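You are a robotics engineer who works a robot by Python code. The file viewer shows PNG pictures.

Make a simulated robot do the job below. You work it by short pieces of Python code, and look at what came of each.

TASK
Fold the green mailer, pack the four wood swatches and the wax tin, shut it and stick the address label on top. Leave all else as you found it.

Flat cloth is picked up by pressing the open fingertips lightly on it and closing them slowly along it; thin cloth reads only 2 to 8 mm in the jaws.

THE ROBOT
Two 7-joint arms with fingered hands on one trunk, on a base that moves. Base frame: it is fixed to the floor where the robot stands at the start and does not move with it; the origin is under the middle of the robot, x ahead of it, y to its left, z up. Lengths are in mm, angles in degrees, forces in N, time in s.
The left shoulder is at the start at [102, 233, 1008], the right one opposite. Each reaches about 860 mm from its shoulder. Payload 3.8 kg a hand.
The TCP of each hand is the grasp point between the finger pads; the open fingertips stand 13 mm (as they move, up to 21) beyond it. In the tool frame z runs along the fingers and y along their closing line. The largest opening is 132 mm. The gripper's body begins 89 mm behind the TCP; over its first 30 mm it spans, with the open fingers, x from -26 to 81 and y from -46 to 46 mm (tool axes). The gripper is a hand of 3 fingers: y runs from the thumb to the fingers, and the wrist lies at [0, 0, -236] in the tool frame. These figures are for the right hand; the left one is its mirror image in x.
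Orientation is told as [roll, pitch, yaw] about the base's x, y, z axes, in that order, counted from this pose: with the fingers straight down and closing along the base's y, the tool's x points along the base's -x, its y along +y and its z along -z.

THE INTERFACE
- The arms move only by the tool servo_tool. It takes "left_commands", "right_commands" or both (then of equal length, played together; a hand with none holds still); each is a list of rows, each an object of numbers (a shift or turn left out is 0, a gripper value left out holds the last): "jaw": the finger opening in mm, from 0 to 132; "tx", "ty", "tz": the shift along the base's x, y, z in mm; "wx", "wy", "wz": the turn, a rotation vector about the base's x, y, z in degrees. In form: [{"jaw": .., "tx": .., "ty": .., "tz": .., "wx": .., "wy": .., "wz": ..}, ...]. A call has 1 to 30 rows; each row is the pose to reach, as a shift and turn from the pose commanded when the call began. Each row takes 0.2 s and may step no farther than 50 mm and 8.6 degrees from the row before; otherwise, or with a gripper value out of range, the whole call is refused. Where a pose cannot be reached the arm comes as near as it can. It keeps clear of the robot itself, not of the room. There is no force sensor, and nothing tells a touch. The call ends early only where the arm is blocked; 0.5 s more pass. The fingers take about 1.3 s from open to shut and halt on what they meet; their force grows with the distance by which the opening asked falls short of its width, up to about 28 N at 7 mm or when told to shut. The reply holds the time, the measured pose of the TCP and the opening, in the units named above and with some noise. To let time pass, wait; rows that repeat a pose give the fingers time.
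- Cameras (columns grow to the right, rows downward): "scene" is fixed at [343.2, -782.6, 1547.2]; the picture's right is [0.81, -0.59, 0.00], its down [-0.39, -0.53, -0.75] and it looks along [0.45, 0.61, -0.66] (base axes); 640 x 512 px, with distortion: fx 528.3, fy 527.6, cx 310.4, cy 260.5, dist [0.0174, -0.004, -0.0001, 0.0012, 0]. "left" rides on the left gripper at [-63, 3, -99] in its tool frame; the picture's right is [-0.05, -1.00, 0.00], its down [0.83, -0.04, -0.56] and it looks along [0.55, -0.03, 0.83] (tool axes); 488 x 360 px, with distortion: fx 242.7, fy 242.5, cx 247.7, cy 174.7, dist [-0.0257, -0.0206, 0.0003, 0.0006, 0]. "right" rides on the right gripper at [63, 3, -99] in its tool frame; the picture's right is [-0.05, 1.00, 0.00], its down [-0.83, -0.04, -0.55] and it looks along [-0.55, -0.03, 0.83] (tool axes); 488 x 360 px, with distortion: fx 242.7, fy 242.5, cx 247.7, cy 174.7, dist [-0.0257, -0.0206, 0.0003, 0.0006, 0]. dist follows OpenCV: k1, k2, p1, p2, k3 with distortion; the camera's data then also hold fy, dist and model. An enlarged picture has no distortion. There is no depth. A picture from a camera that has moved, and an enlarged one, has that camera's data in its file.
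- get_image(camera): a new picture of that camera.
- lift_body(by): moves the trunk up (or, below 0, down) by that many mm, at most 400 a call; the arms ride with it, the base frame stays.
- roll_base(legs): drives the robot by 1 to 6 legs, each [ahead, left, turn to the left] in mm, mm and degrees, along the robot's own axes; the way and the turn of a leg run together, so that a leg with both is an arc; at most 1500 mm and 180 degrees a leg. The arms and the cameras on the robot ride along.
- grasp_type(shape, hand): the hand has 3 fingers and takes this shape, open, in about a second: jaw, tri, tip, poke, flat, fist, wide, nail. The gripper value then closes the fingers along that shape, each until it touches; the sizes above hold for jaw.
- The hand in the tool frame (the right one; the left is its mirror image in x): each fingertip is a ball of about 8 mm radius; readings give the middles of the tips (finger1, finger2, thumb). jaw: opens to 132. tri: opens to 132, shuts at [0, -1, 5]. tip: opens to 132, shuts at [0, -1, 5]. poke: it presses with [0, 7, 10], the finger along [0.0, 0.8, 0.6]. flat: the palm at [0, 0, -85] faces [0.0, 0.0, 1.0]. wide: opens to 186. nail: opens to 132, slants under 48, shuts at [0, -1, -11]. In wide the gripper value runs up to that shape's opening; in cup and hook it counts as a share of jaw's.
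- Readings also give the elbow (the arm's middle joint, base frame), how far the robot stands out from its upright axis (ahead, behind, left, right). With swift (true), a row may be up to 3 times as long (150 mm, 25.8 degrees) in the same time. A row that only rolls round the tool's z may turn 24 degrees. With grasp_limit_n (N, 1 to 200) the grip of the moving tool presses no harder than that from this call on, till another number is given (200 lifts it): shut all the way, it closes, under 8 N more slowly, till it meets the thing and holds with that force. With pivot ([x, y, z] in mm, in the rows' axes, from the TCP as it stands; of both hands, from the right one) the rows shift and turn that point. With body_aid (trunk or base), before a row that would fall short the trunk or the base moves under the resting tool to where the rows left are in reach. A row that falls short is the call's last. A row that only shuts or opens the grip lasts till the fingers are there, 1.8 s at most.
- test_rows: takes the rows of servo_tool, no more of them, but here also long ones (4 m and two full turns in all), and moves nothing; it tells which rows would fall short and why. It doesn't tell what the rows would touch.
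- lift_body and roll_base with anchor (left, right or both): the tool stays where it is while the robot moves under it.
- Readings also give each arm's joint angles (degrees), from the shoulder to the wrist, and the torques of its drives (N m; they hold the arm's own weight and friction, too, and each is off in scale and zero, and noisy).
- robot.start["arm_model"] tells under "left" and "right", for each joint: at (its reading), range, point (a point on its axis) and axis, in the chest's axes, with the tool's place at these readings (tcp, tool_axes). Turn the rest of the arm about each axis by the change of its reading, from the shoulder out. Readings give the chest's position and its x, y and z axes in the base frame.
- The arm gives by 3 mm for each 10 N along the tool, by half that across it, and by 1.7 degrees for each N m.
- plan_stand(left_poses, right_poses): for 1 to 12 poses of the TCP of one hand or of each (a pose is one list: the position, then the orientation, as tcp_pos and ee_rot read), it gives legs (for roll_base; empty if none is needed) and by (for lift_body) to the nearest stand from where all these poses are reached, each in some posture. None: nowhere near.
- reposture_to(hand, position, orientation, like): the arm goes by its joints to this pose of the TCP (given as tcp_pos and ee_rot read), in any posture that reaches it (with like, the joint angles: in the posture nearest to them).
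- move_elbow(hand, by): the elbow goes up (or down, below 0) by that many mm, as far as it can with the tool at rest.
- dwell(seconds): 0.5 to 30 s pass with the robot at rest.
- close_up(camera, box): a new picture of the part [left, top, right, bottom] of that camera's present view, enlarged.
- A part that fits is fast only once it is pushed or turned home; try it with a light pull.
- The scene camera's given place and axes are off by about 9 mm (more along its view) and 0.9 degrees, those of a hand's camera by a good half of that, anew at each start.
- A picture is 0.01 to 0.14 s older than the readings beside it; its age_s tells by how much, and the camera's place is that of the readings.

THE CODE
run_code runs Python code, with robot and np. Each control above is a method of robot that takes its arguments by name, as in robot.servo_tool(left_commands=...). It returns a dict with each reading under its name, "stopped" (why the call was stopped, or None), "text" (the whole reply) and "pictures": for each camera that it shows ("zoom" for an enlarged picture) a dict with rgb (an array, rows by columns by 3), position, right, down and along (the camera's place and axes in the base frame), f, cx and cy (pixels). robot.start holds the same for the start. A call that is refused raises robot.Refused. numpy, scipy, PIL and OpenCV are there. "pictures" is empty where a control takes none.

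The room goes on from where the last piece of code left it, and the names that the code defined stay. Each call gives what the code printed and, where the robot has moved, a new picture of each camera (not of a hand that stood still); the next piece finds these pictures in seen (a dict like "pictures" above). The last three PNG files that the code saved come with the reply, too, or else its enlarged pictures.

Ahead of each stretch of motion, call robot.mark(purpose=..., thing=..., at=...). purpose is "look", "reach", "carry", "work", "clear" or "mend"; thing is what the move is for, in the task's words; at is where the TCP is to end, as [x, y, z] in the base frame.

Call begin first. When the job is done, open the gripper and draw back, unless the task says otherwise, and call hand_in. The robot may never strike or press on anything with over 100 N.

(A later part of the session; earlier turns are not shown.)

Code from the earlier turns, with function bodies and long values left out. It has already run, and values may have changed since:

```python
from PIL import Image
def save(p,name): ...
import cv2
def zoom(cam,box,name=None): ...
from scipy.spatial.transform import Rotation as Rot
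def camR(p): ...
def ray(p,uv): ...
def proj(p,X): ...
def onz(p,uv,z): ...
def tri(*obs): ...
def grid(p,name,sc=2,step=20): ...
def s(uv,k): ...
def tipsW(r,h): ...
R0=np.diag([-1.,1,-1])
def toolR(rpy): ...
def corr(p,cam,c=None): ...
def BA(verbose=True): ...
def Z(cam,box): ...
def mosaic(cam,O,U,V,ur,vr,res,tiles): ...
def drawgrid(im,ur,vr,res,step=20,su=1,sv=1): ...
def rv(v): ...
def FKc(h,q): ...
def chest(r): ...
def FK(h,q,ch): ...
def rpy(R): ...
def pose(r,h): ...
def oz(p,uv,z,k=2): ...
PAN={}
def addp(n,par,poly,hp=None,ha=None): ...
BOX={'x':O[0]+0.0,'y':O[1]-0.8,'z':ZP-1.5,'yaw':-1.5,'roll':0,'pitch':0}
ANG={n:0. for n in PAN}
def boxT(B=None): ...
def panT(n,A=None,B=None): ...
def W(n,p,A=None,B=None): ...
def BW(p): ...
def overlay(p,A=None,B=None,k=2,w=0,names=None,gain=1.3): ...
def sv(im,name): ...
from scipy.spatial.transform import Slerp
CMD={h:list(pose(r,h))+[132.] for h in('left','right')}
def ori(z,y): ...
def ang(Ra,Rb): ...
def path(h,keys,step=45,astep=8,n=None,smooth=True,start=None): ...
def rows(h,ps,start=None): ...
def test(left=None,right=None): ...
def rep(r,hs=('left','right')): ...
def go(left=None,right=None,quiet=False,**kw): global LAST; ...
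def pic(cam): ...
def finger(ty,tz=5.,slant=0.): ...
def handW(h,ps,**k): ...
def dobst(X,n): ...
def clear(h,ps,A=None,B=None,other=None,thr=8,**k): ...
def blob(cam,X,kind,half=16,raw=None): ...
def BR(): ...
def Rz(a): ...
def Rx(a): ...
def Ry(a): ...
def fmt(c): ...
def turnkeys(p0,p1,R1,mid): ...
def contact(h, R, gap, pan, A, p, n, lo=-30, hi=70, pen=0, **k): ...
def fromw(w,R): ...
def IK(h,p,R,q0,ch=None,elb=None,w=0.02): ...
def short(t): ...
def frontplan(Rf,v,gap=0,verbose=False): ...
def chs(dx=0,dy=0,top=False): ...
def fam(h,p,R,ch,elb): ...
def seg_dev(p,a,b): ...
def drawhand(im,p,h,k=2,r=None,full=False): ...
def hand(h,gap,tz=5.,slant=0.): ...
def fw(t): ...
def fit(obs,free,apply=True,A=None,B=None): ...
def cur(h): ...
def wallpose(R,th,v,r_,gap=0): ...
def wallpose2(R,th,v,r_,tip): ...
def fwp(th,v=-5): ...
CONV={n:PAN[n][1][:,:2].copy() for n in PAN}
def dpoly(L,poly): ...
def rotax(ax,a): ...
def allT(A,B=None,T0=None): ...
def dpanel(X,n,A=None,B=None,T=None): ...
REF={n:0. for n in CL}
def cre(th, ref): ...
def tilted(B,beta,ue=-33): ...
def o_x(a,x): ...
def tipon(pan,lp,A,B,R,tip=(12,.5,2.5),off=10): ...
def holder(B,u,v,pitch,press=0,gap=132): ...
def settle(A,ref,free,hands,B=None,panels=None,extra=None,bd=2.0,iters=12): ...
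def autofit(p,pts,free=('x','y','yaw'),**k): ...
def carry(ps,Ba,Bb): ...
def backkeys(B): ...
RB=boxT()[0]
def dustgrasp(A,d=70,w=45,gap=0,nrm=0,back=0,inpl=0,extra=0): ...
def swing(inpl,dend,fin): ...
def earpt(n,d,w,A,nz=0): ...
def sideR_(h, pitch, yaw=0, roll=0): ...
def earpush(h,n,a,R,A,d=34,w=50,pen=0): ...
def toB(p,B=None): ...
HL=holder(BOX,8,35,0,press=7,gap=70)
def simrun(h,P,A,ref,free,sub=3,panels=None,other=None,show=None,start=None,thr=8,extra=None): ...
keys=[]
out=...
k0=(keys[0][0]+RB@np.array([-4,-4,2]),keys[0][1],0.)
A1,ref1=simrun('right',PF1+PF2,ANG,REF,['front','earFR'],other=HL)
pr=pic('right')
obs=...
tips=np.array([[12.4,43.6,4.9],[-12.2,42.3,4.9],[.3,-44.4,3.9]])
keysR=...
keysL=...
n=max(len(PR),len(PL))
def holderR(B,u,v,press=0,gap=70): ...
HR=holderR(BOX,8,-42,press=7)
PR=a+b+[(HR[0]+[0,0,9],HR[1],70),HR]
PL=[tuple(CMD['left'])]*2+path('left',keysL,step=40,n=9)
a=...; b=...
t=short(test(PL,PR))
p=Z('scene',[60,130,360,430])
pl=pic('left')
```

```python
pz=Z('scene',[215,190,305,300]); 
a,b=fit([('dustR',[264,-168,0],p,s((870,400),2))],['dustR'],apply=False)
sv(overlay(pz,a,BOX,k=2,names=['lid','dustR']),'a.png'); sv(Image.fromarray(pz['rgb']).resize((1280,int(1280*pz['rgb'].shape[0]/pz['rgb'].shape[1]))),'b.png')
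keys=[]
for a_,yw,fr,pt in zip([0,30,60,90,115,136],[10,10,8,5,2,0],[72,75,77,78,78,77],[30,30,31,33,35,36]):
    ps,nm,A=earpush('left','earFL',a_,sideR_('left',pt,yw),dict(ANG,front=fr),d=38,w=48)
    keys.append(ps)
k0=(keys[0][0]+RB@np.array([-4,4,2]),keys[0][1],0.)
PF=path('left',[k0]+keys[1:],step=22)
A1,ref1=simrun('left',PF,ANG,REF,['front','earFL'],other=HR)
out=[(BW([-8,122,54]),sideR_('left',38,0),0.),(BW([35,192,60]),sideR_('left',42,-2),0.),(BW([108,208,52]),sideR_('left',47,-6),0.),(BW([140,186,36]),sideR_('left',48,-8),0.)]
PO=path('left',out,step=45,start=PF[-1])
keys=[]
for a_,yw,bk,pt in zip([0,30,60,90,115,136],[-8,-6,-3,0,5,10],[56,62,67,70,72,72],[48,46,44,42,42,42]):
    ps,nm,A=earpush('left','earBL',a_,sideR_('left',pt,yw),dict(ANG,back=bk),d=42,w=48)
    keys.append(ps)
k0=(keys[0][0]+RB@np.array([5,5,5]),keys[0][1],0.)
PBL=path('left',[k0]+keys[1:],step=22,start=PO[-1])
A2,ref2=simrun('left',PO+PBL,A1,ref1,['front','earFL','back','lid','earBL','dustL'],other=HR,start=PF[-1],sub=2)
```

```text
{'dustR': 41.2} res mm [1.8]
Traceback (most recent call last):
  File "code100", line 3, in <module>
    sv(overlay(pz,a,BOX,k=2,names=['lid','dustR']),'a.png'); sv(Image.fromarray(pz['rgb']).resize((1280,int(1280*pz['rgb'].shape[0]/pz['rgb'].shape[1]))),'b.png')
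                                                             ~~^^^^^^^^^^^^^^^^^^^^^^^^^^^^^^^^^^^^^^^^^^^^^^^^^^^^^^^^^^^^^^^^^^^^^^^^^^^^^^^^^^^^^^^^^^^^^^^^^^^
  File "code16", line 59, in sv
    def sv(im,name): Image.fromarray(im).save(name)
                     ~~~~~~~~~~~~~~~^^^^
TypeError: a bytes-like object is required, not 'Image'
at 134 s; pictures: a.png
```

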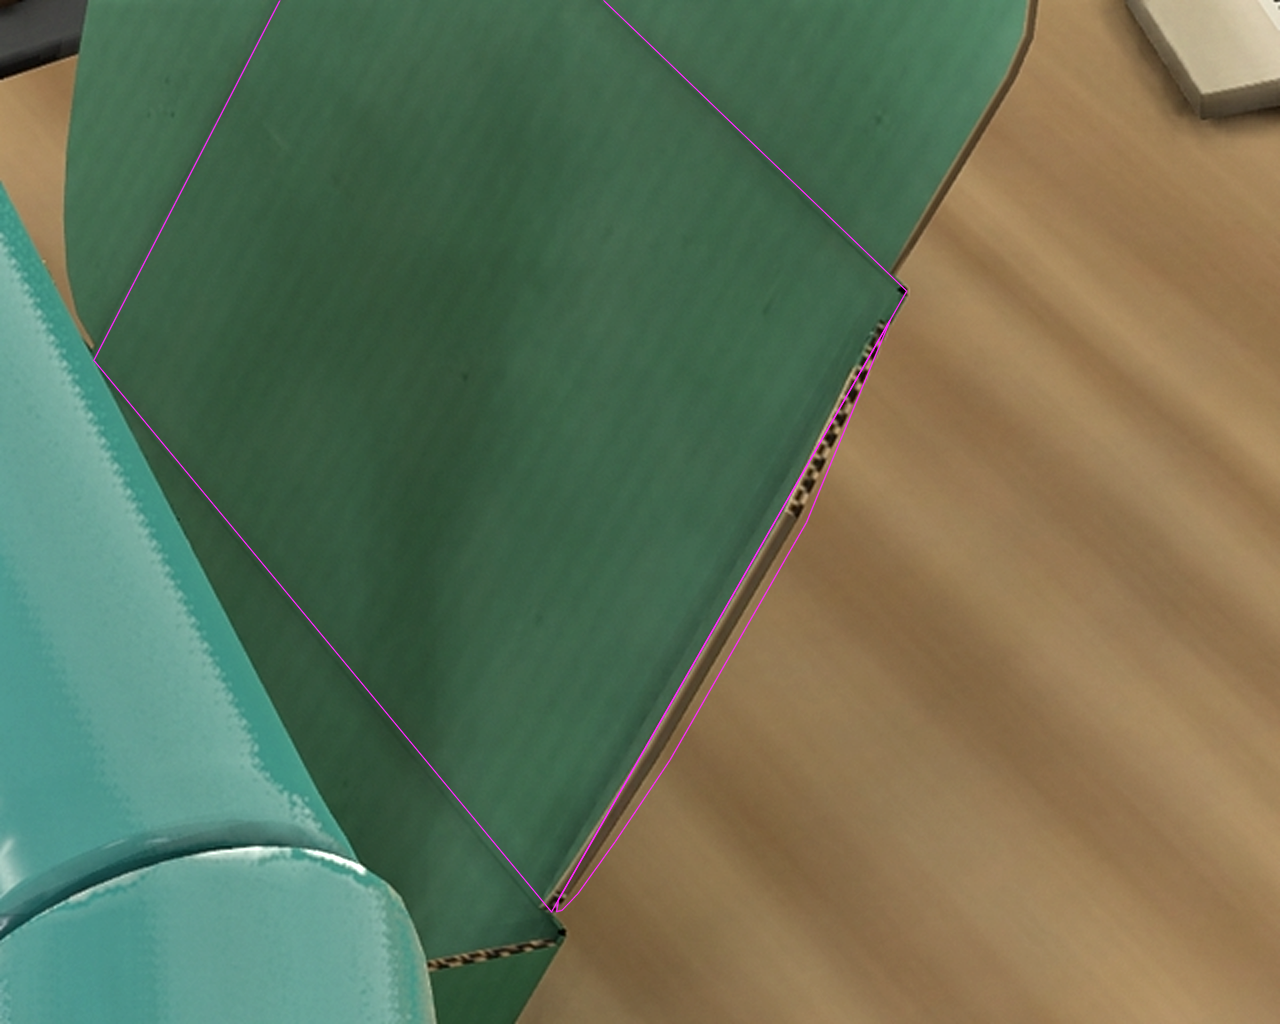

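```python
ANG['dustR']=45; REF['dustR']=45
keys=[]
for a_,yw,fr,pt in zip([0,30,60,90,115,136],[10,10,8,5,2,0],[72,75,77,78,78,77],[30,30,31,33,35,36]):
    ps,nm,A=earpush('left','earFL',a_,sideR_('left',pt,yw),dict(ANG,front=fr),d=38,w=48)
    keys.append(ps)
k0=(keys[0][0]+RB@np.array([-4,4,2]),keys[0][1],0.)
PF=path('left',[k0]+keys[1:],step=22)
A1,ref1=simrun('left',PF,ANG,REF,['front','earFL'],other=HR)
out=[(BW([-8,122,54]),sideR_('left',38,0),0.),(BW([35,192,60]),sideR_('left',42,-2),0.),(BW([108,208,52]),sideR_('left',47,-6),0.),(BW([140,186,36]),sideR_('left',48,-8),0.)]
PO=path('left',out,step=45,start=PF[-1])
keys=[]
for a_,yw,bk,pt in zip([0,30,60,90,115,136],[-8,-6,-3,0,5,10],[56,62,67,70,72,72],[48,46,44,42,42,42]):
    ps,nm,A=earpush('left','earBL',a_,sideR_('left',pt,yw),dict(ANG,back=bk),d=42,w=48)
    keys.append(ps)
k0=(keys[0][0]+RB@np.array([5,5,5]),keys[0][1],0.)
PBL=path('left',[k0]+keys[1:],step=22,start=PO[-1])
A2,ref2=simrun('left',PO+PBL,A1,ref1,['front','earFL','back','lid','earBL','dustL'],other=HR,start=PF[-1],sub=2)
print(len(PF+PO+PBL),short(test(PF+PO+PBL,None)))
```

```text
0 [-118.  165.   30.] 0 {'front': 72, 'earFL': 0} earFL/f2.4:7
1 [-102.  164.   32.] 0 {'front': 73, 'earFL': 6} earFL/f2.4:-0
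2 [-81. 164.  38.] 0 {'front': 76, 'earFL': 26} earFL/f2tip:-0
3 [-62. 159.  42.] 0 {'front': 76, 'earFL': 46} earFL/f2tip:-0
4 [-47. 147.  45.] 0 {'front': 75, 'earFL': 65} earFL/f2tip:-0
5 [-37. 130.  47.] 0 {'front': 73, 'earFL': 84} earFL/f2tip:-0
6 [-33. 111.  48.] 0 {'front': 68, 'earFL': 108} earFL/f1tip:-0
7 [-37.  92.  48.] 0 {'front': 64, 'earFL': 129} earFL/f1tip:-0
0 [ -9. 121.  54.] 0 {'front': 72, 'earFL': 93, 'back': 56, 'lid': -2, 'earBL': 0, 'dustL': 0} earFL/f1tip:-0
1 [ 11. 159.  58.] 0 {'front': 72, 'earFL': 65, 'back': 56, 'lid': -2, 'earBL': 0, 'dustL': 0} 
2 [ 32. 191.  60.] 0 {'front': 72, 'earFL': 65, 'back': 56, 'lid': -2, 'earBL': 0, 'dustL': 0} 
3 [ 69. 202.  58.] 0 {'front': 72, 'earFL': 65, 'back': 56, 'lid': -2, 'earBL': 0, 'dustL': 0} 
4 [109. 208.  52.] 0 {'front': 72, 'earFL': 65, 'back': 56, 'lid': -2, 'earBL': 0, 'dustL': 0} 
5 [140. 186.  36.] 0 {'front': 72, 'earFL': 65, 'back': 56, 'lid': -2, 'earBL': 0, 'dustL': 0} 
6 [138. 168.  20.] 0 {'front': 72, 'earFL': 65, 'back': 56, 'lid': -2, 'earBL': 0, 'dustL': 0} 
7 [128. 165.  20.] 0 {'front': 72, 'earFL': 65, 'back': 56, 'lid': -2, 'earBL': 0, 'dustL': 0} earBL/f1.5:-0
8 [109. 165.  30.] 0 {'front': 72, 'earFL': 65, 'back': 61, 'lid': -1, 'earBL': 15, 'dustL': 0} earBL/f1.5:-0
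9 [ 89. 165.  40.] 0 {'front': 72, 'earFL': 65, 'back': 62, 'lid': -1, 'earBL': 31, 'dustL': 0} earBL/f1.4:-0
10 [ 71. 158.  48.] 0 {'front': 72, 'earFL': 65, 'back': 60, 'lid': -1, 'earBL': 50, 'dustL': 0} earBL/f1tip:-0
11 [ 56. 147.  53.] 0 {'front': 72, 'earFL': 65, 'back': 58, 'lid': -2, 'earBL': 67, 'dustL': 0} earBL/f1tip:-0
12 [ 46. 129.  56.] 0 {'front': 72, 'earFL': 65, 'back': 56, 'lid': -2, 'earBL': 86, 'dustL': 0} earBL/f1tip:-0
13 [ 40. 110.  56.] 0 {'front': 72, 'earFL': 65, 'back': 53, 'lid': -2, 'earBL': 105, 'dustL': 0} earBL/f2tip:-0
14 [43. 91. 54.] 0 {'front': 72, 'earFL': 65, 'back': 50, 'lid': -2, 'earBL': 124, 'dustL': 0} earBL/f2tip:-0
23 every row is in reach
at 134 s; pictures: scene
```

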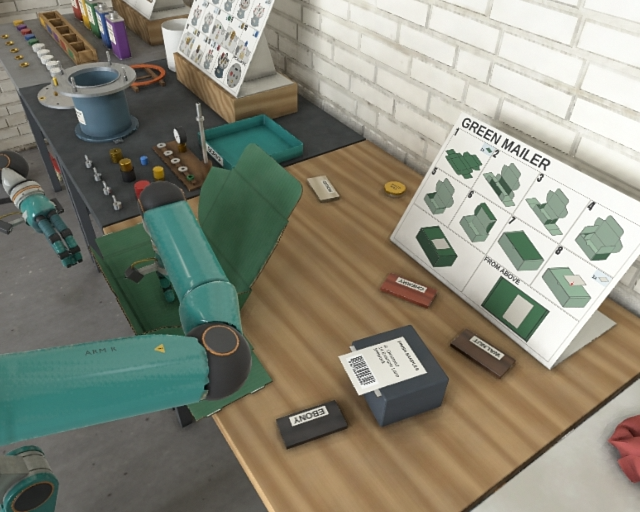

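```python
robot.mark(purpose='work',thing='fold the front left ear of the green mailer in',at=[float(x) for x in PF[-1][0]])
r=go(PF,None)
robot.mark(purpose='work',thing='fold the back left ear of the green mailer in',at=[float(x) for x in PBL[-1][0]])
r=go(PO+PBL,None)
Ax=dict(ANG,earFL=70,earBL=128,back=56)
p=Z('scene',[60,130,360,430]); sv(overlay(p,Ax,BOX,k=2),'a.png')
pl=pic('left'); sv(overlay(pl,Ax,BOX,k=2),'b.png')
```

```text
NOTE ["left joints allow a turn about the tool's z of: [120.0, -270.0]"]
left tcp [529.1  27.5 850.9] err [-1.6 -0.5  2.2] aerr [-0.3 -0.2  0.1] gap 0.0 tips [[-12.4, 0.6, 2.8], [12.0, 0.3, 3.2], [-0.4, -1.1, 1.1]] 
    q [42.3, 59.8, -18.3, 114.9, 105.2, -67.6, -53.6] tau [8.71, 6.9, 6.42, 3.09, 0.54, 0.32, 0.03] elbow [310.0, 400.5, 933.2]
t 135.9 stopped None chest [143.1, -90.0, 1102.2]
NOTE ["left joints allow a turn about the tool's z of: [130.0, -220.0]"]
left tcp [610.6  22.7 855.8] err [ 0.4 -0.1  0.5] aerr [0.  0.  0.1] gap 0.0 tips [[-12.4, 0.6, 2.8], [12.4, -2.3, 1.9], [-0.4, -1.1, 1.1]] 
    q [55.1, 57.7, -24.5, 106.4, 96.2, -67.3, -41.6] tau [12.23, 6.43, 6.04, 1.78, 0.49, 0.33, -0.03] elbow [361.5, 380.2, 950.3]
t 139.6 stopped None chest [142.9, -90.8, 1099.4]
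at 141 s; pictures: scene, left, a.png, b.png
```

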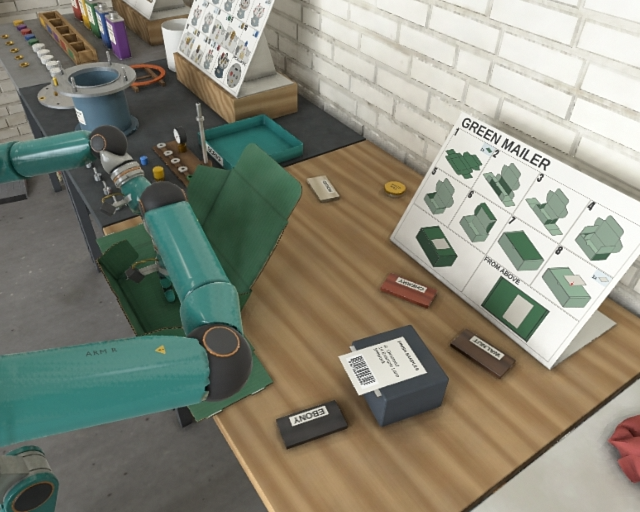

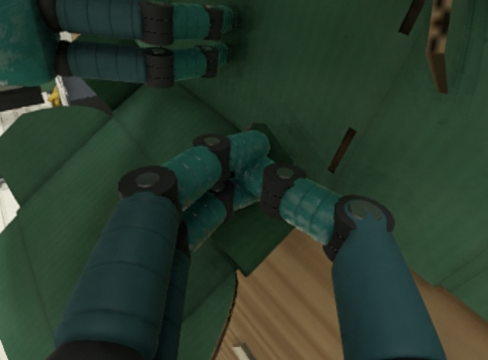

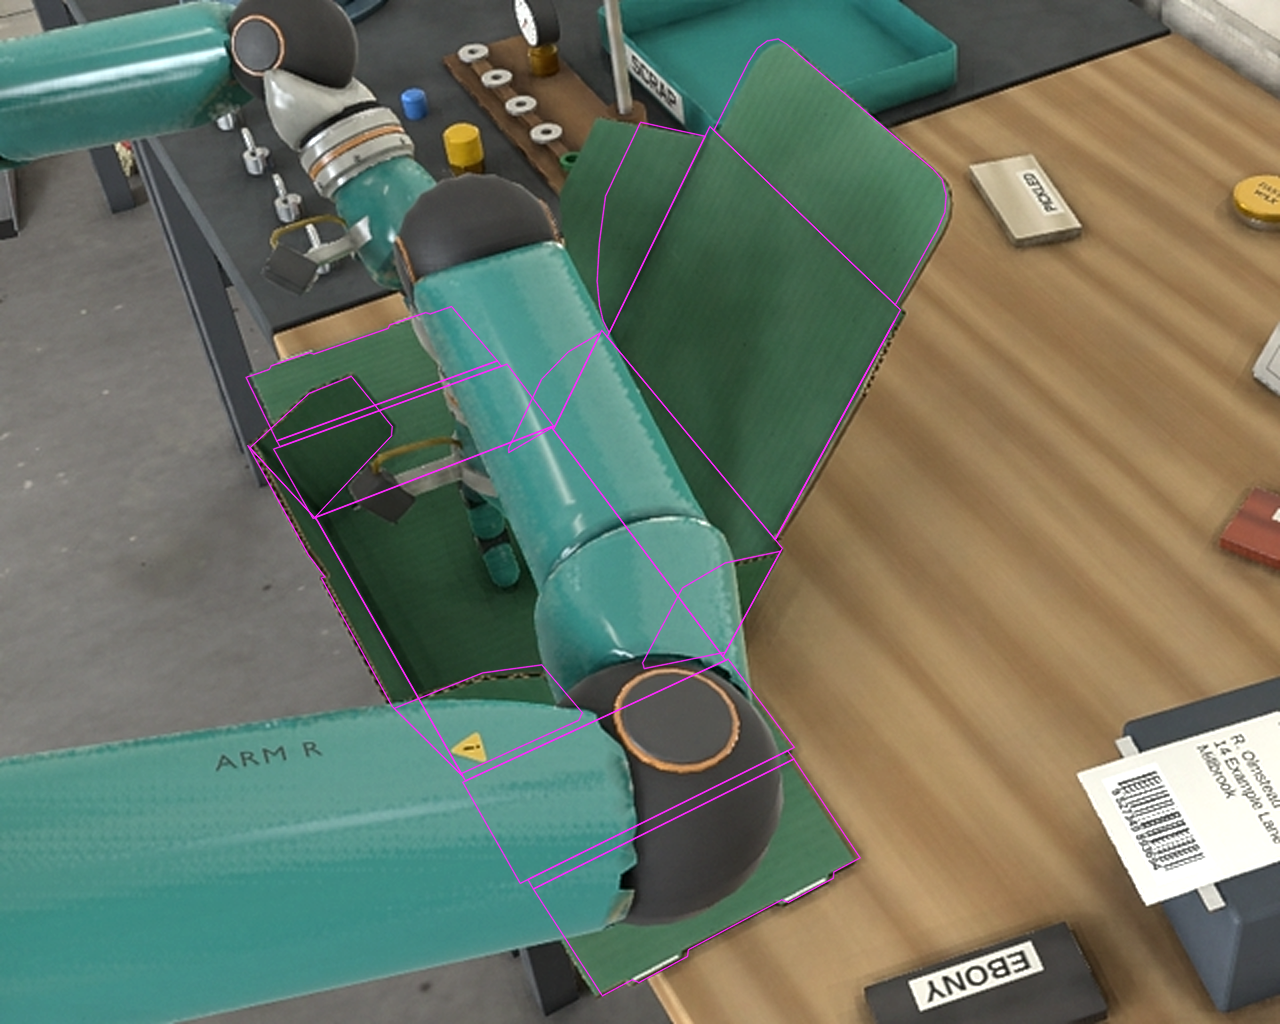

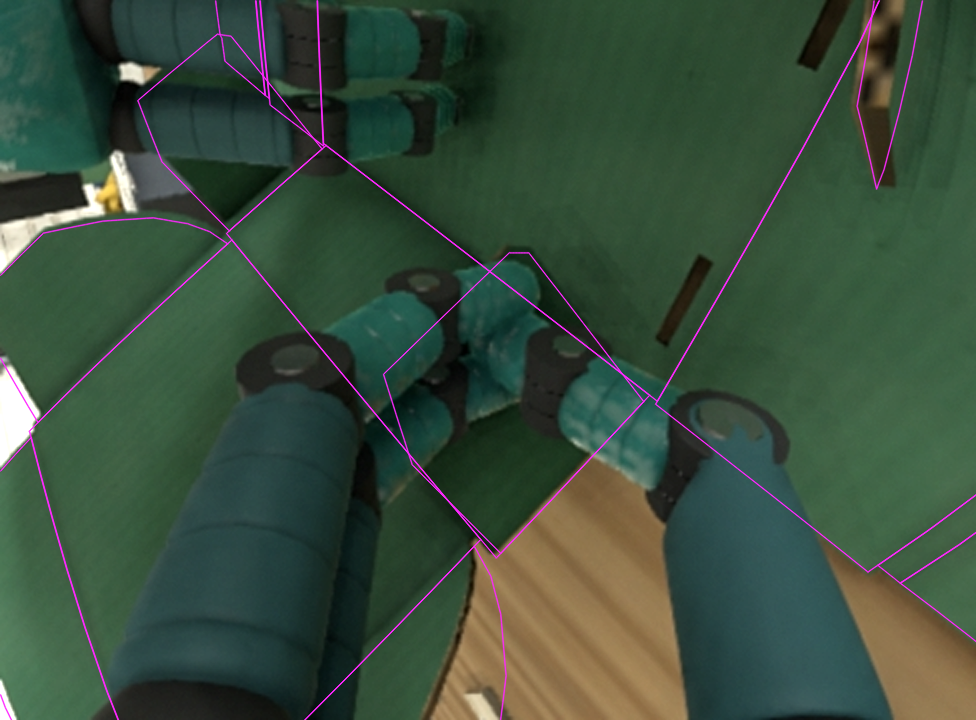

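```python
a,b=fit([('dustL',[264,168,0],p,s((597,120),2)),('lid',[293.5,-104.5,0],p,s((905,311),2))],['dustL','back'])
ANG.update(earFL=70,earBL=70); REF.update(earFL=70,earBL=70,dustL=ANG['dustL'])
def wideR(h,pitch,yaw=0,roll=0):
    # hand pointing inward, jaw along u, camera up; fingers at the back wall; roll>0 lowers the thumb
    sg=1 if h=='left' else -1
    z=np.array([0,-sg*np.cos(np.radians(pitch)),-np.sin(np.radians(pitch))])
    return boxT()[0]@Rz(sg*yaw)@Ry(-roll)@ori(z,np.array([1.,0,0]))
Rw=wideR('left',24,-10,2.4)
print(np.round(Rw,2))
keys=[(BW([18,122,54]),sideR_('left',40,6),0.),(BW([8,165,48]),Slerp([0,1],Rot.from_matrix([sideR_('left',40,6),Rw]))(0.35).as_matrix(),0.),(BW([14,185,34]),Rw,40)]
PL=path('left',keys,step=30,astep=8.3)
for q in PL: print(np.round(toB(q[0])),round(q[2]),fmt(clear('left',q,other=HR,thr=12)))
print('wide',fmt(clear('left',(PL[-1][0],Rw,186),thr=25,tz=-13)))
print(short(test(PL,None)))
```

```text
{'dustL': 48.6, 'back': 54.8} res mm [1.1 0.7]
[[ 0.1  1.  -0.2]
 [ 0.4 -0.2 -0.9]
 [-0.9  0.  -0.4]]
[ 23. 114.  54.] 0 earBL/f2.3:-1
[ 15. 131.  54.] 0 earBL/f2.1:-4
[ 12. 145.  52.] 0 earBL/f2tip:0
[  9. 157.  50.] 0 earBL/f2tip:12
[  8. 164.  48.] 0 
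[  8. 169.  46.] 5 
[  8. 173.  45.] 11 
[  8. 177.  43.] 17 
[  8. 180.  41.] 23 
[ 10. 183.  38.] 28 
[ 11. 184.  36.] 34 
[ 14. 185.  34.] 40 
wide redcap/flange:32
every row is in reach
at 143 s; pictures: scene
```

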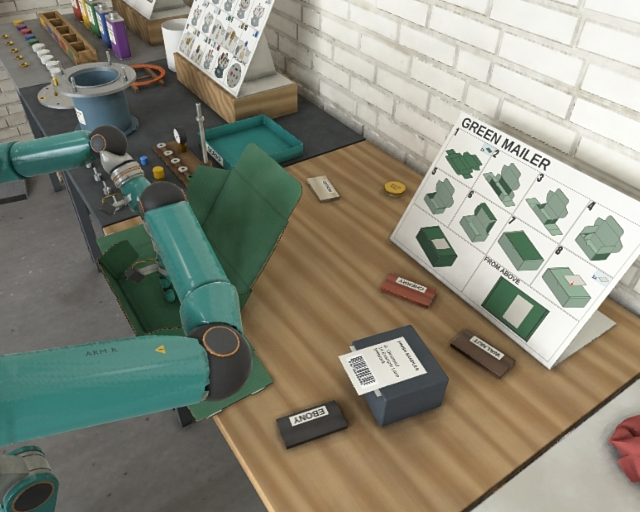

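```python
Ax=dict(ANG,earBL=128)
pl=pic('left'); 
sv(overlay(pl,Ax,BOX,k=2,names=['dustL','earBL','lid']),'b.png')
pz=Z('scene',[150,130,260,240]); sv(overlay(pz,Ax,BOX,k=2,names=['dustL']),'a.png')
for q in PO[-2:]+PBL:
    X,rr,nm=handW('left',q); 
    print(np.round(toB(q[0])),[(d_,bk,nm[int(np.argmin(dpanel(X,'dustL',dict(ANG,dustL=d_,back=bk))-rr))],round(float(np.min(dpanel(X,'dustL',dict(ANG,dustL=d_,back=bk))-rr)))) for d_,bk in((0,55),(0,68),(45,68),(80,62))])
```

```text
[109. 208.  52.] [(0, 55, 'f2.7', 48), (0, 68, 'f2.7', 45), (45, 68, 'f1.7', 70), (80, 62, 'f2tip', 92)]
[140. 186.  36.] [(0, 55, 'f2.8', 25), (0, 68, 'f1.9', 36), (45, 68, 'f1.7', 67), (80, 62, 'f1tip', 79)]
[138. 168.  20.] [(0, 55, 'f2.10', 18), (0, 68, 'f1.12', 29), (45, 68, 'f1.7', 57), (80, 62, 'f1.7', 63)]
[128. 165.  20.] [(0, 55, 'f2.9', 17), (0, 68, 'f1.10', 27), (45, 68, 'f1.7', 51), (80, 62, 'f1.7', 59)]
[109. 165.  30.] [(0, 55, 'f2.7', 19), (0, 68, 'f2.10', 20), (45, 68, 'f1.7', 40), (80, 62, 'f1.7', 56)]
[ 89. 165.  40.] [(0, 55, 'f2.7', 31), (0, 68, 'f2.7', 20), (45, 68, 'f2.7', 35), (80, 62, 'f2.7', 53)]
[ 71. 158.  48.] [(0, 55, 'f2.5', 44), (0, 68, 'f2.7', 26), (45, 68, 'f2.7', 25), (80, 62, 'f2.7', 46)]
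[ 56. 147.  53.] [(0, 55, 'f2.1', 50), (0, 68, 'f2.6', 35), (45, 68, 'f2.7', 20), (80, 62, 'f2.7', 40)]
[ 46. 129.  56.] [(0, 55, 'f2.1', 54), (0, 68, 'f2.4', 40), (45, 68, 'f2.8', 18), (80, 62, 'f2.7', 32)]
[ 40. 110.  56.] [(0, 55, 'f2.1', 57), (0, 68, 'f2.2', 43), (45, 68, 'body', 23), (80, 62, 'f2.7', 29)]
[43. 91. 54.] [(0, 55, 'f2.1', 54), (0, 68, 'f2.4', 40), (45, 68, 'backbox', 18), (80, 62, 'f2.8', 25)]
at 146 s; pictures: b.png, a.png
```

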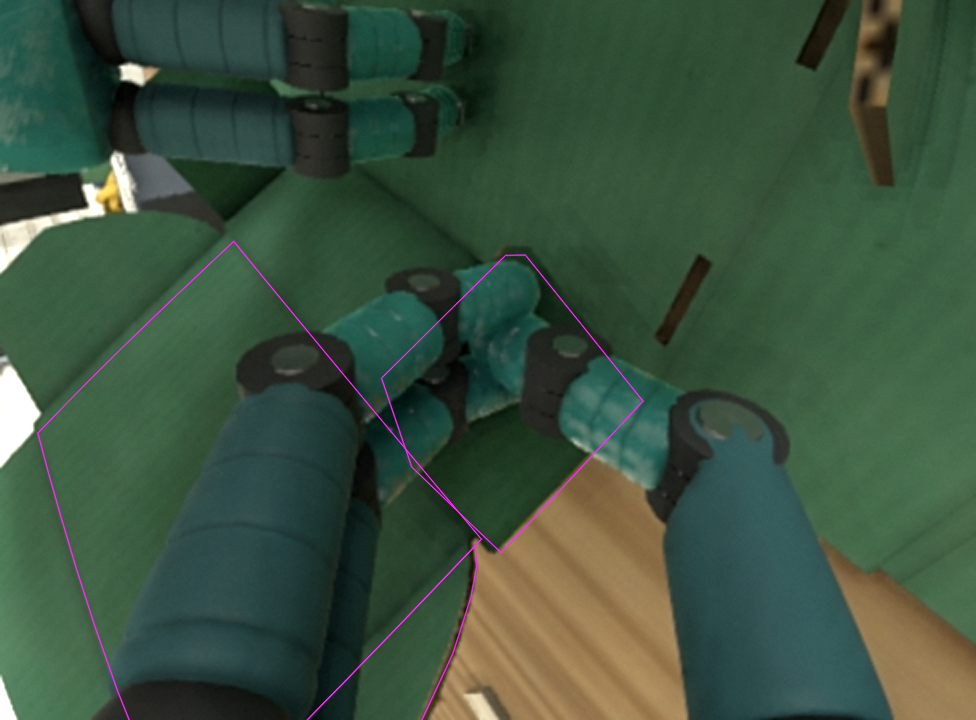

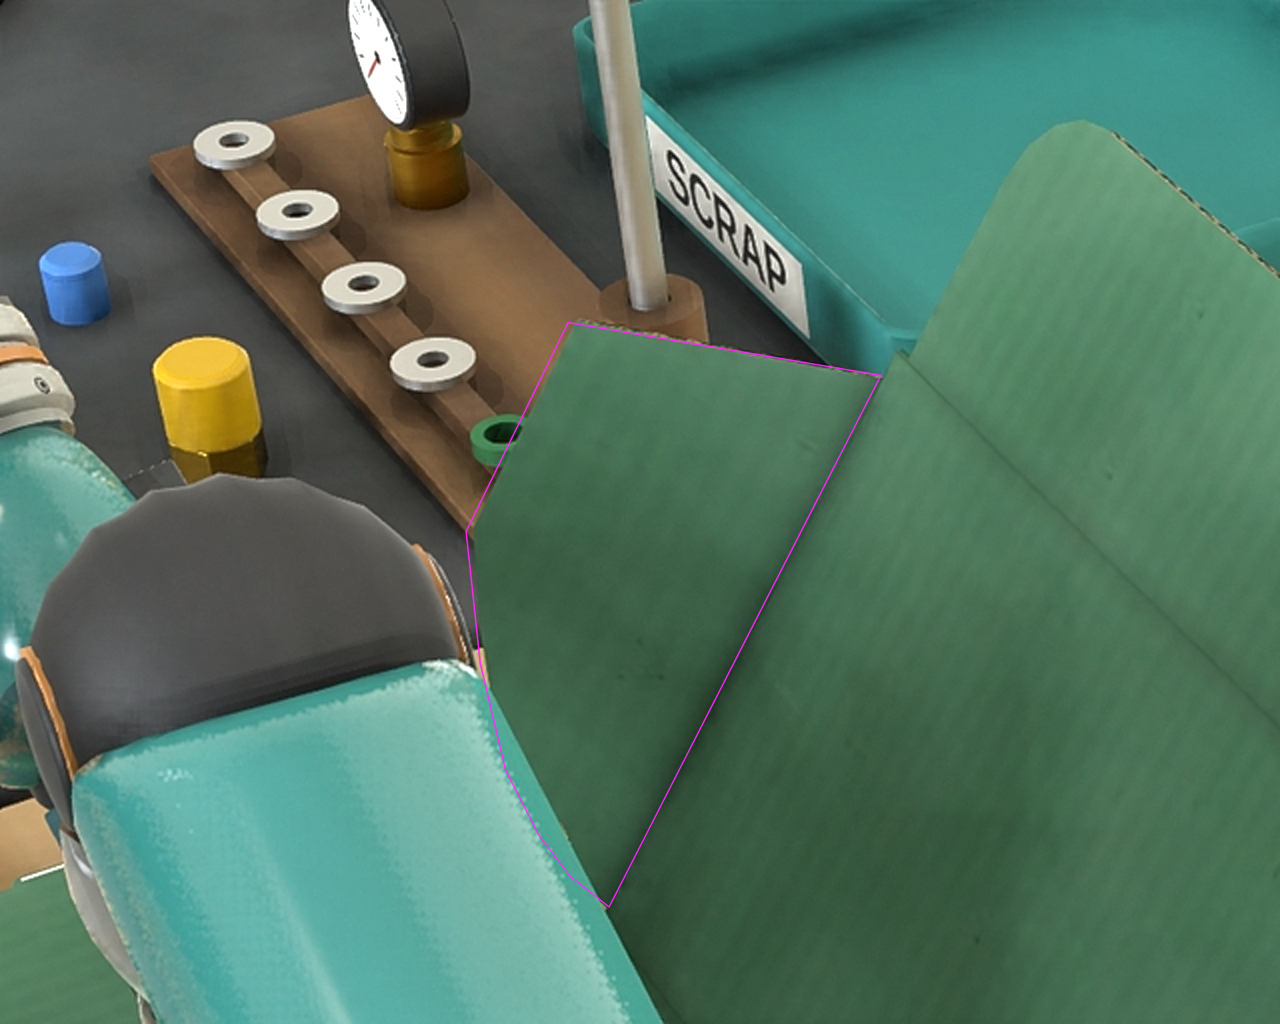

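```python
sav=PAN['dustL']
rect=np.array([[151,104.5,0],[151,168,0],[287,168,0],[287,104.5,0.]])
PAN['dustL']=(sav[0],rect,sav[2],sav[3])
try:
    A3,ref3=simrun('left',PO[-2:]+PBL,dict(ANG,dustL=0,earBL=0,back=55),dict(REF,dustL=0,earBL=0),['back','lid','earBL','dustL'],start=PO[-3],sub=3)
    print(ref3['dustL'])
finally:
    PAN['dustL']=sav
```

```text
0 [109. 208.  52.] 0 {'back': 56, 'lid': -2, 'earBL': 0, 'dustL': 0} 
1 [140. 186.  36.] 0 {'back': 56, 'lid': -2, 'earBL': 0, 'dustL': 0} 
2 [138. 168.  20.] 0 {'back': 56, 'lid': -2, 'earBL': 0, 'dustL': 0} 
3 [128. 165.  20.] 0 {'back': 56, 'lid': -2, 'earBL': 0, 'dustL': 0} earBL/f1.5:-0
4 [109. 165.  30.] 0 {'back': 61, 'lid': -1, 'earBL': 15, 'dustL': 0} earBL/f1.5:-0
5 [ 89. 165.  40.] 0 {'back': 62, 'lid': -1, 'earBL': 31, 'dustL': 0} earBL/f1.4:-0
6 [ 71. 158.  48.] 0 {'back': 60, 'lid': -1, 'earBL': 50, 'dustL': 0} earBL/f1tip:-0
7 [ 56. 147.  53.] 0 {'back': 58, 'lid': -2, 'earBL': 67, 'dustL': 0} earBL/f1tip:-0
8 [ 46. 129.  56.] 0 {'back': 56, 'lid': -2, 'earBL': 86, 'dustL': 0} earBL/f1tip:-0
9 [ 40. 110.  56.] 0 {'back': 53, 'lid': -2, 'earBL': 105, 'dustL': 0} earBL/f2tip:-0
10 [43. 91. 54.] 0 {'back': 50, 'lid': -2, 'earBL': 124, 'dustL': 0} earBL/f2tip:-0
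0
at 146 s; pictures: none, as the robot has not moved
```

```python
print(CONV['dustL'])
savC=CONV['dustL']
from scipy.spatial import ConvexHull
r2=rect[:,:2]; r2=r2[ConvexHull(r2).vertices]
CONV['dustL']=r2 if savC.shape[1]==2 else np.c_[r2,np.zeros(4)]
try:
    A3,ref3=simrun('left',PO[-2:]+PBL,dict(ANG,dustL=0,earBL=0,back=55),dict(REF,dustL=0,earBL=0),['back','lid','earBL','dustL'],start=PO[-3],sub=3)
    print(ref3['dustL'])
finally:
    CONV['dustL']=savC
```

```text
[[287.  104.5]
 [264.  168. ]
 [212.  168. ]
 [187.  153. ]
 [168.  138. ]
 [158.  125. ]
 [153.  115. ]
 [151.  104.5]]
0 [109. 208.  52.] 0 {'back': 56, 'lid': -2, 'earBL': 0, 'dustL': 0} 
1 [140. 186.  36.] 0 {'back': 56, 'lid': -2, 'earBL': 0, 'dustL': 0} 
2 [138. 168.  20.] 0 {'back': 56, 'lid': -2, 'earBL': 0, 'dustL': 0} dustL/f1.7:0
3 [128. 165.  20.] 0 {'back': 60, 'lid': -1, 'earBL': 0, 'dustL': 5} earBL/f1.5:2 dustL/f1.7:-0
4 [109. 165.  30.] 0 {'back': 66, 'lid': 0, 'earBL': 10, 'dustL': 13} earBL/f1.5:-0 dustL/f1.7:-0
5 [ 89. 165.  40.] 0 {'back': 71, 'lid': 1, 'earBL': 23, 'dustL': 10} earBL/f1.4:-0 dustL/f2.7:-0
6 [ 71. 158.  48.] 0 {'back': 79, 'lid': 4, 'earBL': 40, 'dustL': 17} earBL/f1tip:-0 dustL/f2.7:-0
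7 [ 56. 147.  53.] 0 {'back': 89, 'lid': 0, 'earBL': 56, 'dustL': 19} earBL/f1tip:-0 dustL/f1.8:-1
8 [ 46. 129.  56.] 0 {'back': 94, 'lid': -13, 'earBL': 82, 'dustL': 34} earBL/f1tip:-0 dustL/f2.7:-5
9 [ 40. 110.  56.] 0 {'back': 54, 'lid': -15, 'earBL': 105, 'dustL': 47} earBL/f2tip:-0
10 [43. 91. 54.] 0 {'back': 50, 'lid': -3, 'earBL': 124, 'dustL': 19} earBL/f2tip:-0
18.910251482341106
at 146 s; pictures: none, as the robot has not moved
```

```python
keys=[(BW([14,118,54]),sideR_('left',40,6),0.),(BW([8,165,48]),Slerp([0,1],Rot.from_matrix([sideR_('left',40,6),Rw]))(0.3).as_matrix(),0.),(BW([14,180,34]),Rw,120)]
PL=path('left',keys,step=30,astep=8.3)
for q in PL: print(np.round(toB(q[0])),round(q[2]),fmt(clear('left',q,other=HR,thr=12)))
t=short(test(PL,None)); print(t); assert t.startswith('every')
robot.mark(purpose='reach',thing='front and back walls of the green mailer, to hold them upright',at=[float(x) for x in PL[-1][0]])
r=go(PL,None)
r=robot.grasp_type(shape='wide',hand='left'); LAST=r; rep(r,['left']); CMD['left'][2]=186
p=Z('scene',[20,130,320,430]); sv(overlay(p,ANG,BOX,k=2),'a.png')
pl=pic('left'); sv(overlay(pl,ANG,BOX,k=2),'b.png')
```

```text
[ 19. 110.  54.] 0 earBL/f2.3:4
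[ 12. 128.  53.] 0 earBL/f2.1:-2
[ 10. 147.  52.] 0 earBL/f2tip:2
[  8. 161.  49.] 0 
[  8. 167.  47.] 6 
[  8. 170.  45.] 23 
[  8. 173.  43.] 39 
[  8. 175.  42.] 55 earBL/f1tip:9
[  9. 177.  40.] 71 earBL/f1tip:7 sideL/thtip:11 stripL/thtip:11
[ 10. 179.  38.] 88 sideL/thtip:12 stripL/thtip:12
[ 12. 180.  36.] 104 
[ 14. 180.  34.] 120 
every row is in reach
NOTE ["left joints allow a turn about the tool's z of: [180.0, -190.0]"]
left tcp [587.1 113.7 834.7] err [ 1.3  0.1 -0.2] aerr [ 0.2 -0.1  0. ] gap 96.9 tips [[-11.8, 58.8, 5.7], [11.5, 58.7, 5.7], [-0.1, -59.5, 4.7]] 
    q [51.3, 61.0, -26.5, 80.6, 130.3, -83.2, -1.9] tau [12.0, 8.74, 6.43, 2.37, 0.73, 0.02, -0.03] elbow [342.1, 394.0, 954.7]
t 150.5 stopped None chest [143.1, -89.2, 1101.5]
left tcp [586.3 113.7 836.2] err [0.5 0.1 1.3] aerr [ 0.2 -0.3 -0.2] gap 183.8 tips [[-11.4, 99.1, -11.6], [12.3, 100.6, -12.7], [0.1, -101.0, -14.7]] 
    q [51.2, 61.2, -26.3, 80.8, 130.3, -83.2, -2.0] tau [11.23, 8.85, 6.62, 2.01, 0.81, -0.02, 0.0] elbow [342.1, 394.0, 954.7]
t 151.4 stopped None chest [143.1, -89.1, 1101.5]
at 151 s; pictures: scene, left, a.png, b.png
```

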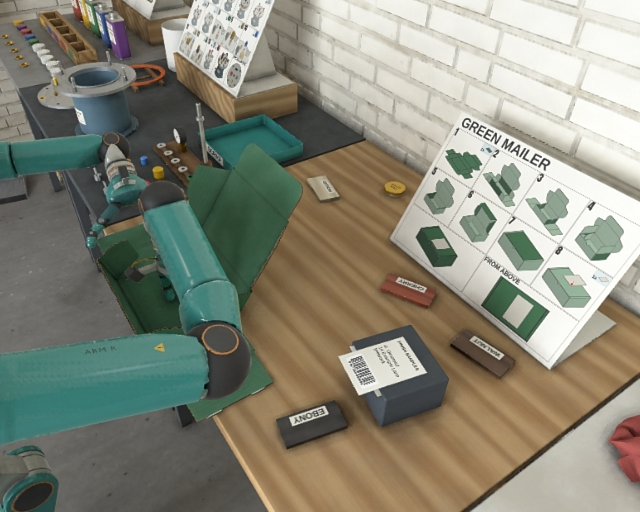

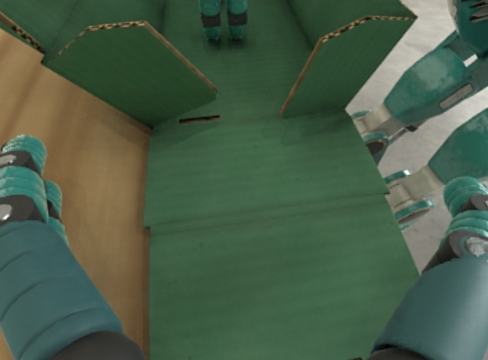

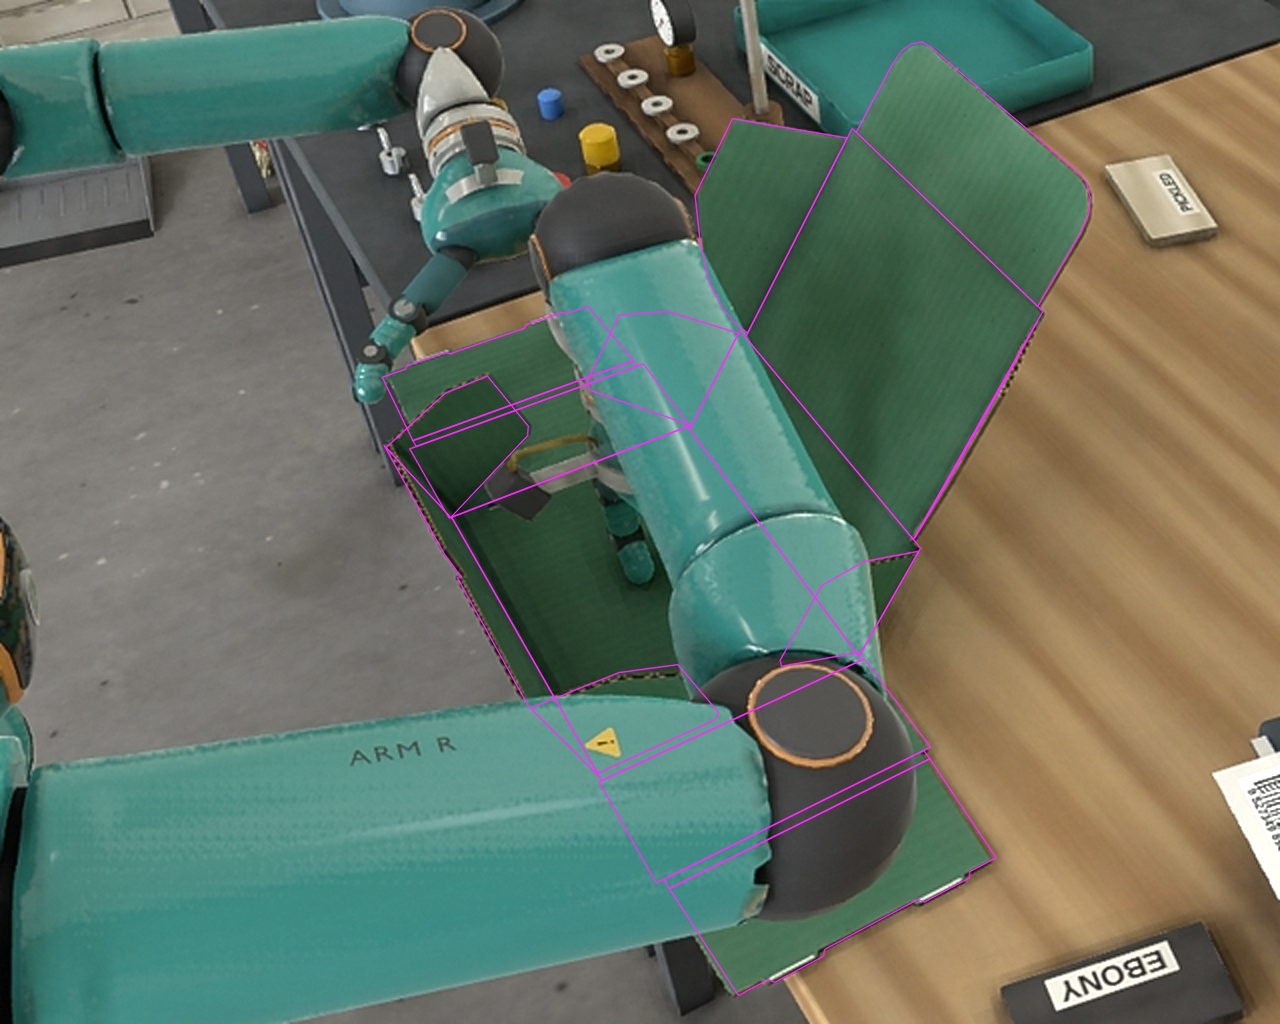

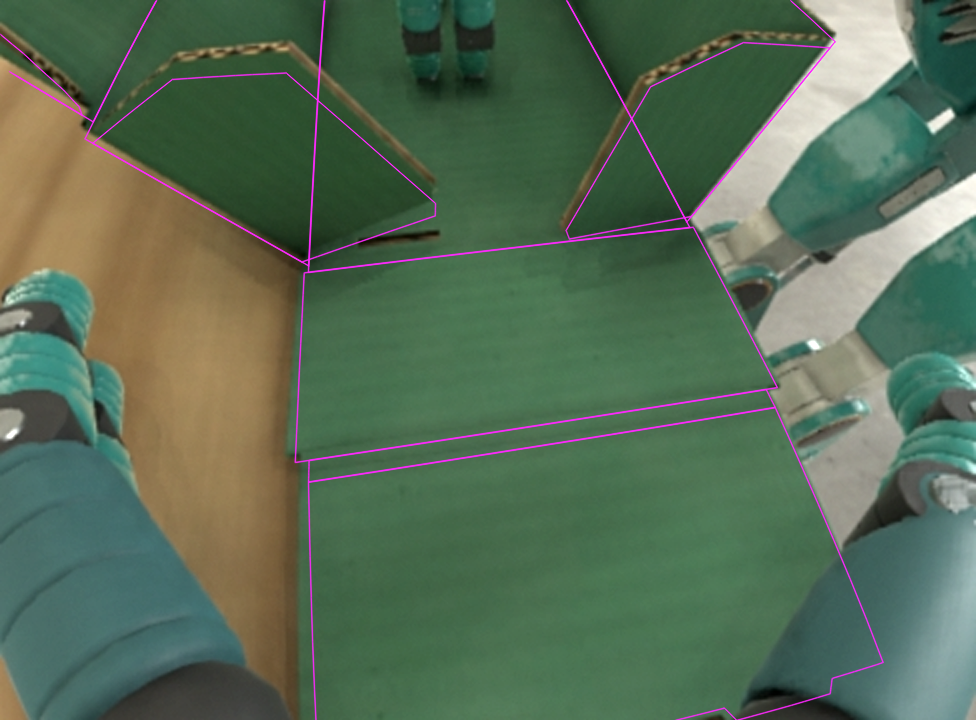

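```python
obs=[('earBL',[130,182,0],pl,s((290,46),2)),('earBL',[143,157,0],pl,s((174,58),2)),('earBL',[82,182,0],pl,s((433,183),2)),('back',[148,112.3,0],pl,s((84,122),2)),
('earFL',[-130,182,0],pl,s((643,82),2)),('earFL',[-143,157,0],pl,s((735,38),2)),('front',[-148,112.3,0],pl,s((834,38),2)),
('sideL',[76,188.5,0],pl,s((289,454),2)),('sideL',[-76,188.5,0],pl,s((774,386),2)),('base',[-74.5,115.5,0],pl,s((692,222),2))]
a,b=fit(obs,['earBL','earFL','back','front','x','y'],apply=False)
ANG.update({k:a[k] for k in('earBL','earFL','back','front')})
def drawsph(im,p,X,rr,k=2,col=(255,255,0)):
    im=np.ascontiguousarray(im); uv=proj(p,X); d=(X-p['position'])@p['along']
    for q,r_,dd in zip(uv,rr,d):
        if dd>15: cv2.circle(im,(int((q[0]+.5)*k),int((q[1]+.5)*k)),int(r_*p['f']/dd*k),col,1,cv2.LINE_AA)
    return im
ps=cur('left'); X,rr,nm=handW('left',(ps[0],ps[1],184),tz=-13)
m=np.array([n[:2] in('f1','f2','th') for n in nm])
sv(drawsph(overlay(pl,a,b,k=2),pl,X[m],rr[m]),'b.png')
pz=Z('scene',[80,150,200,270]); sv(drawsph(overlay(pz,ANG,BOX,k=2,names=['earFL']),pz,X[m],rr[m]),'a.png')
```

```text
{'earBL': 75.1, 'earFL': 70.5, 'back': 54.7, 'front': 72.1, 'x': 562.8, 'y': -67.3} res mm [0.5 1.2 0.8 3.3 0.2 0.3 1.3 1.3 1.2 2.4]
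at 151 s; pictures: b.png, a.png
```

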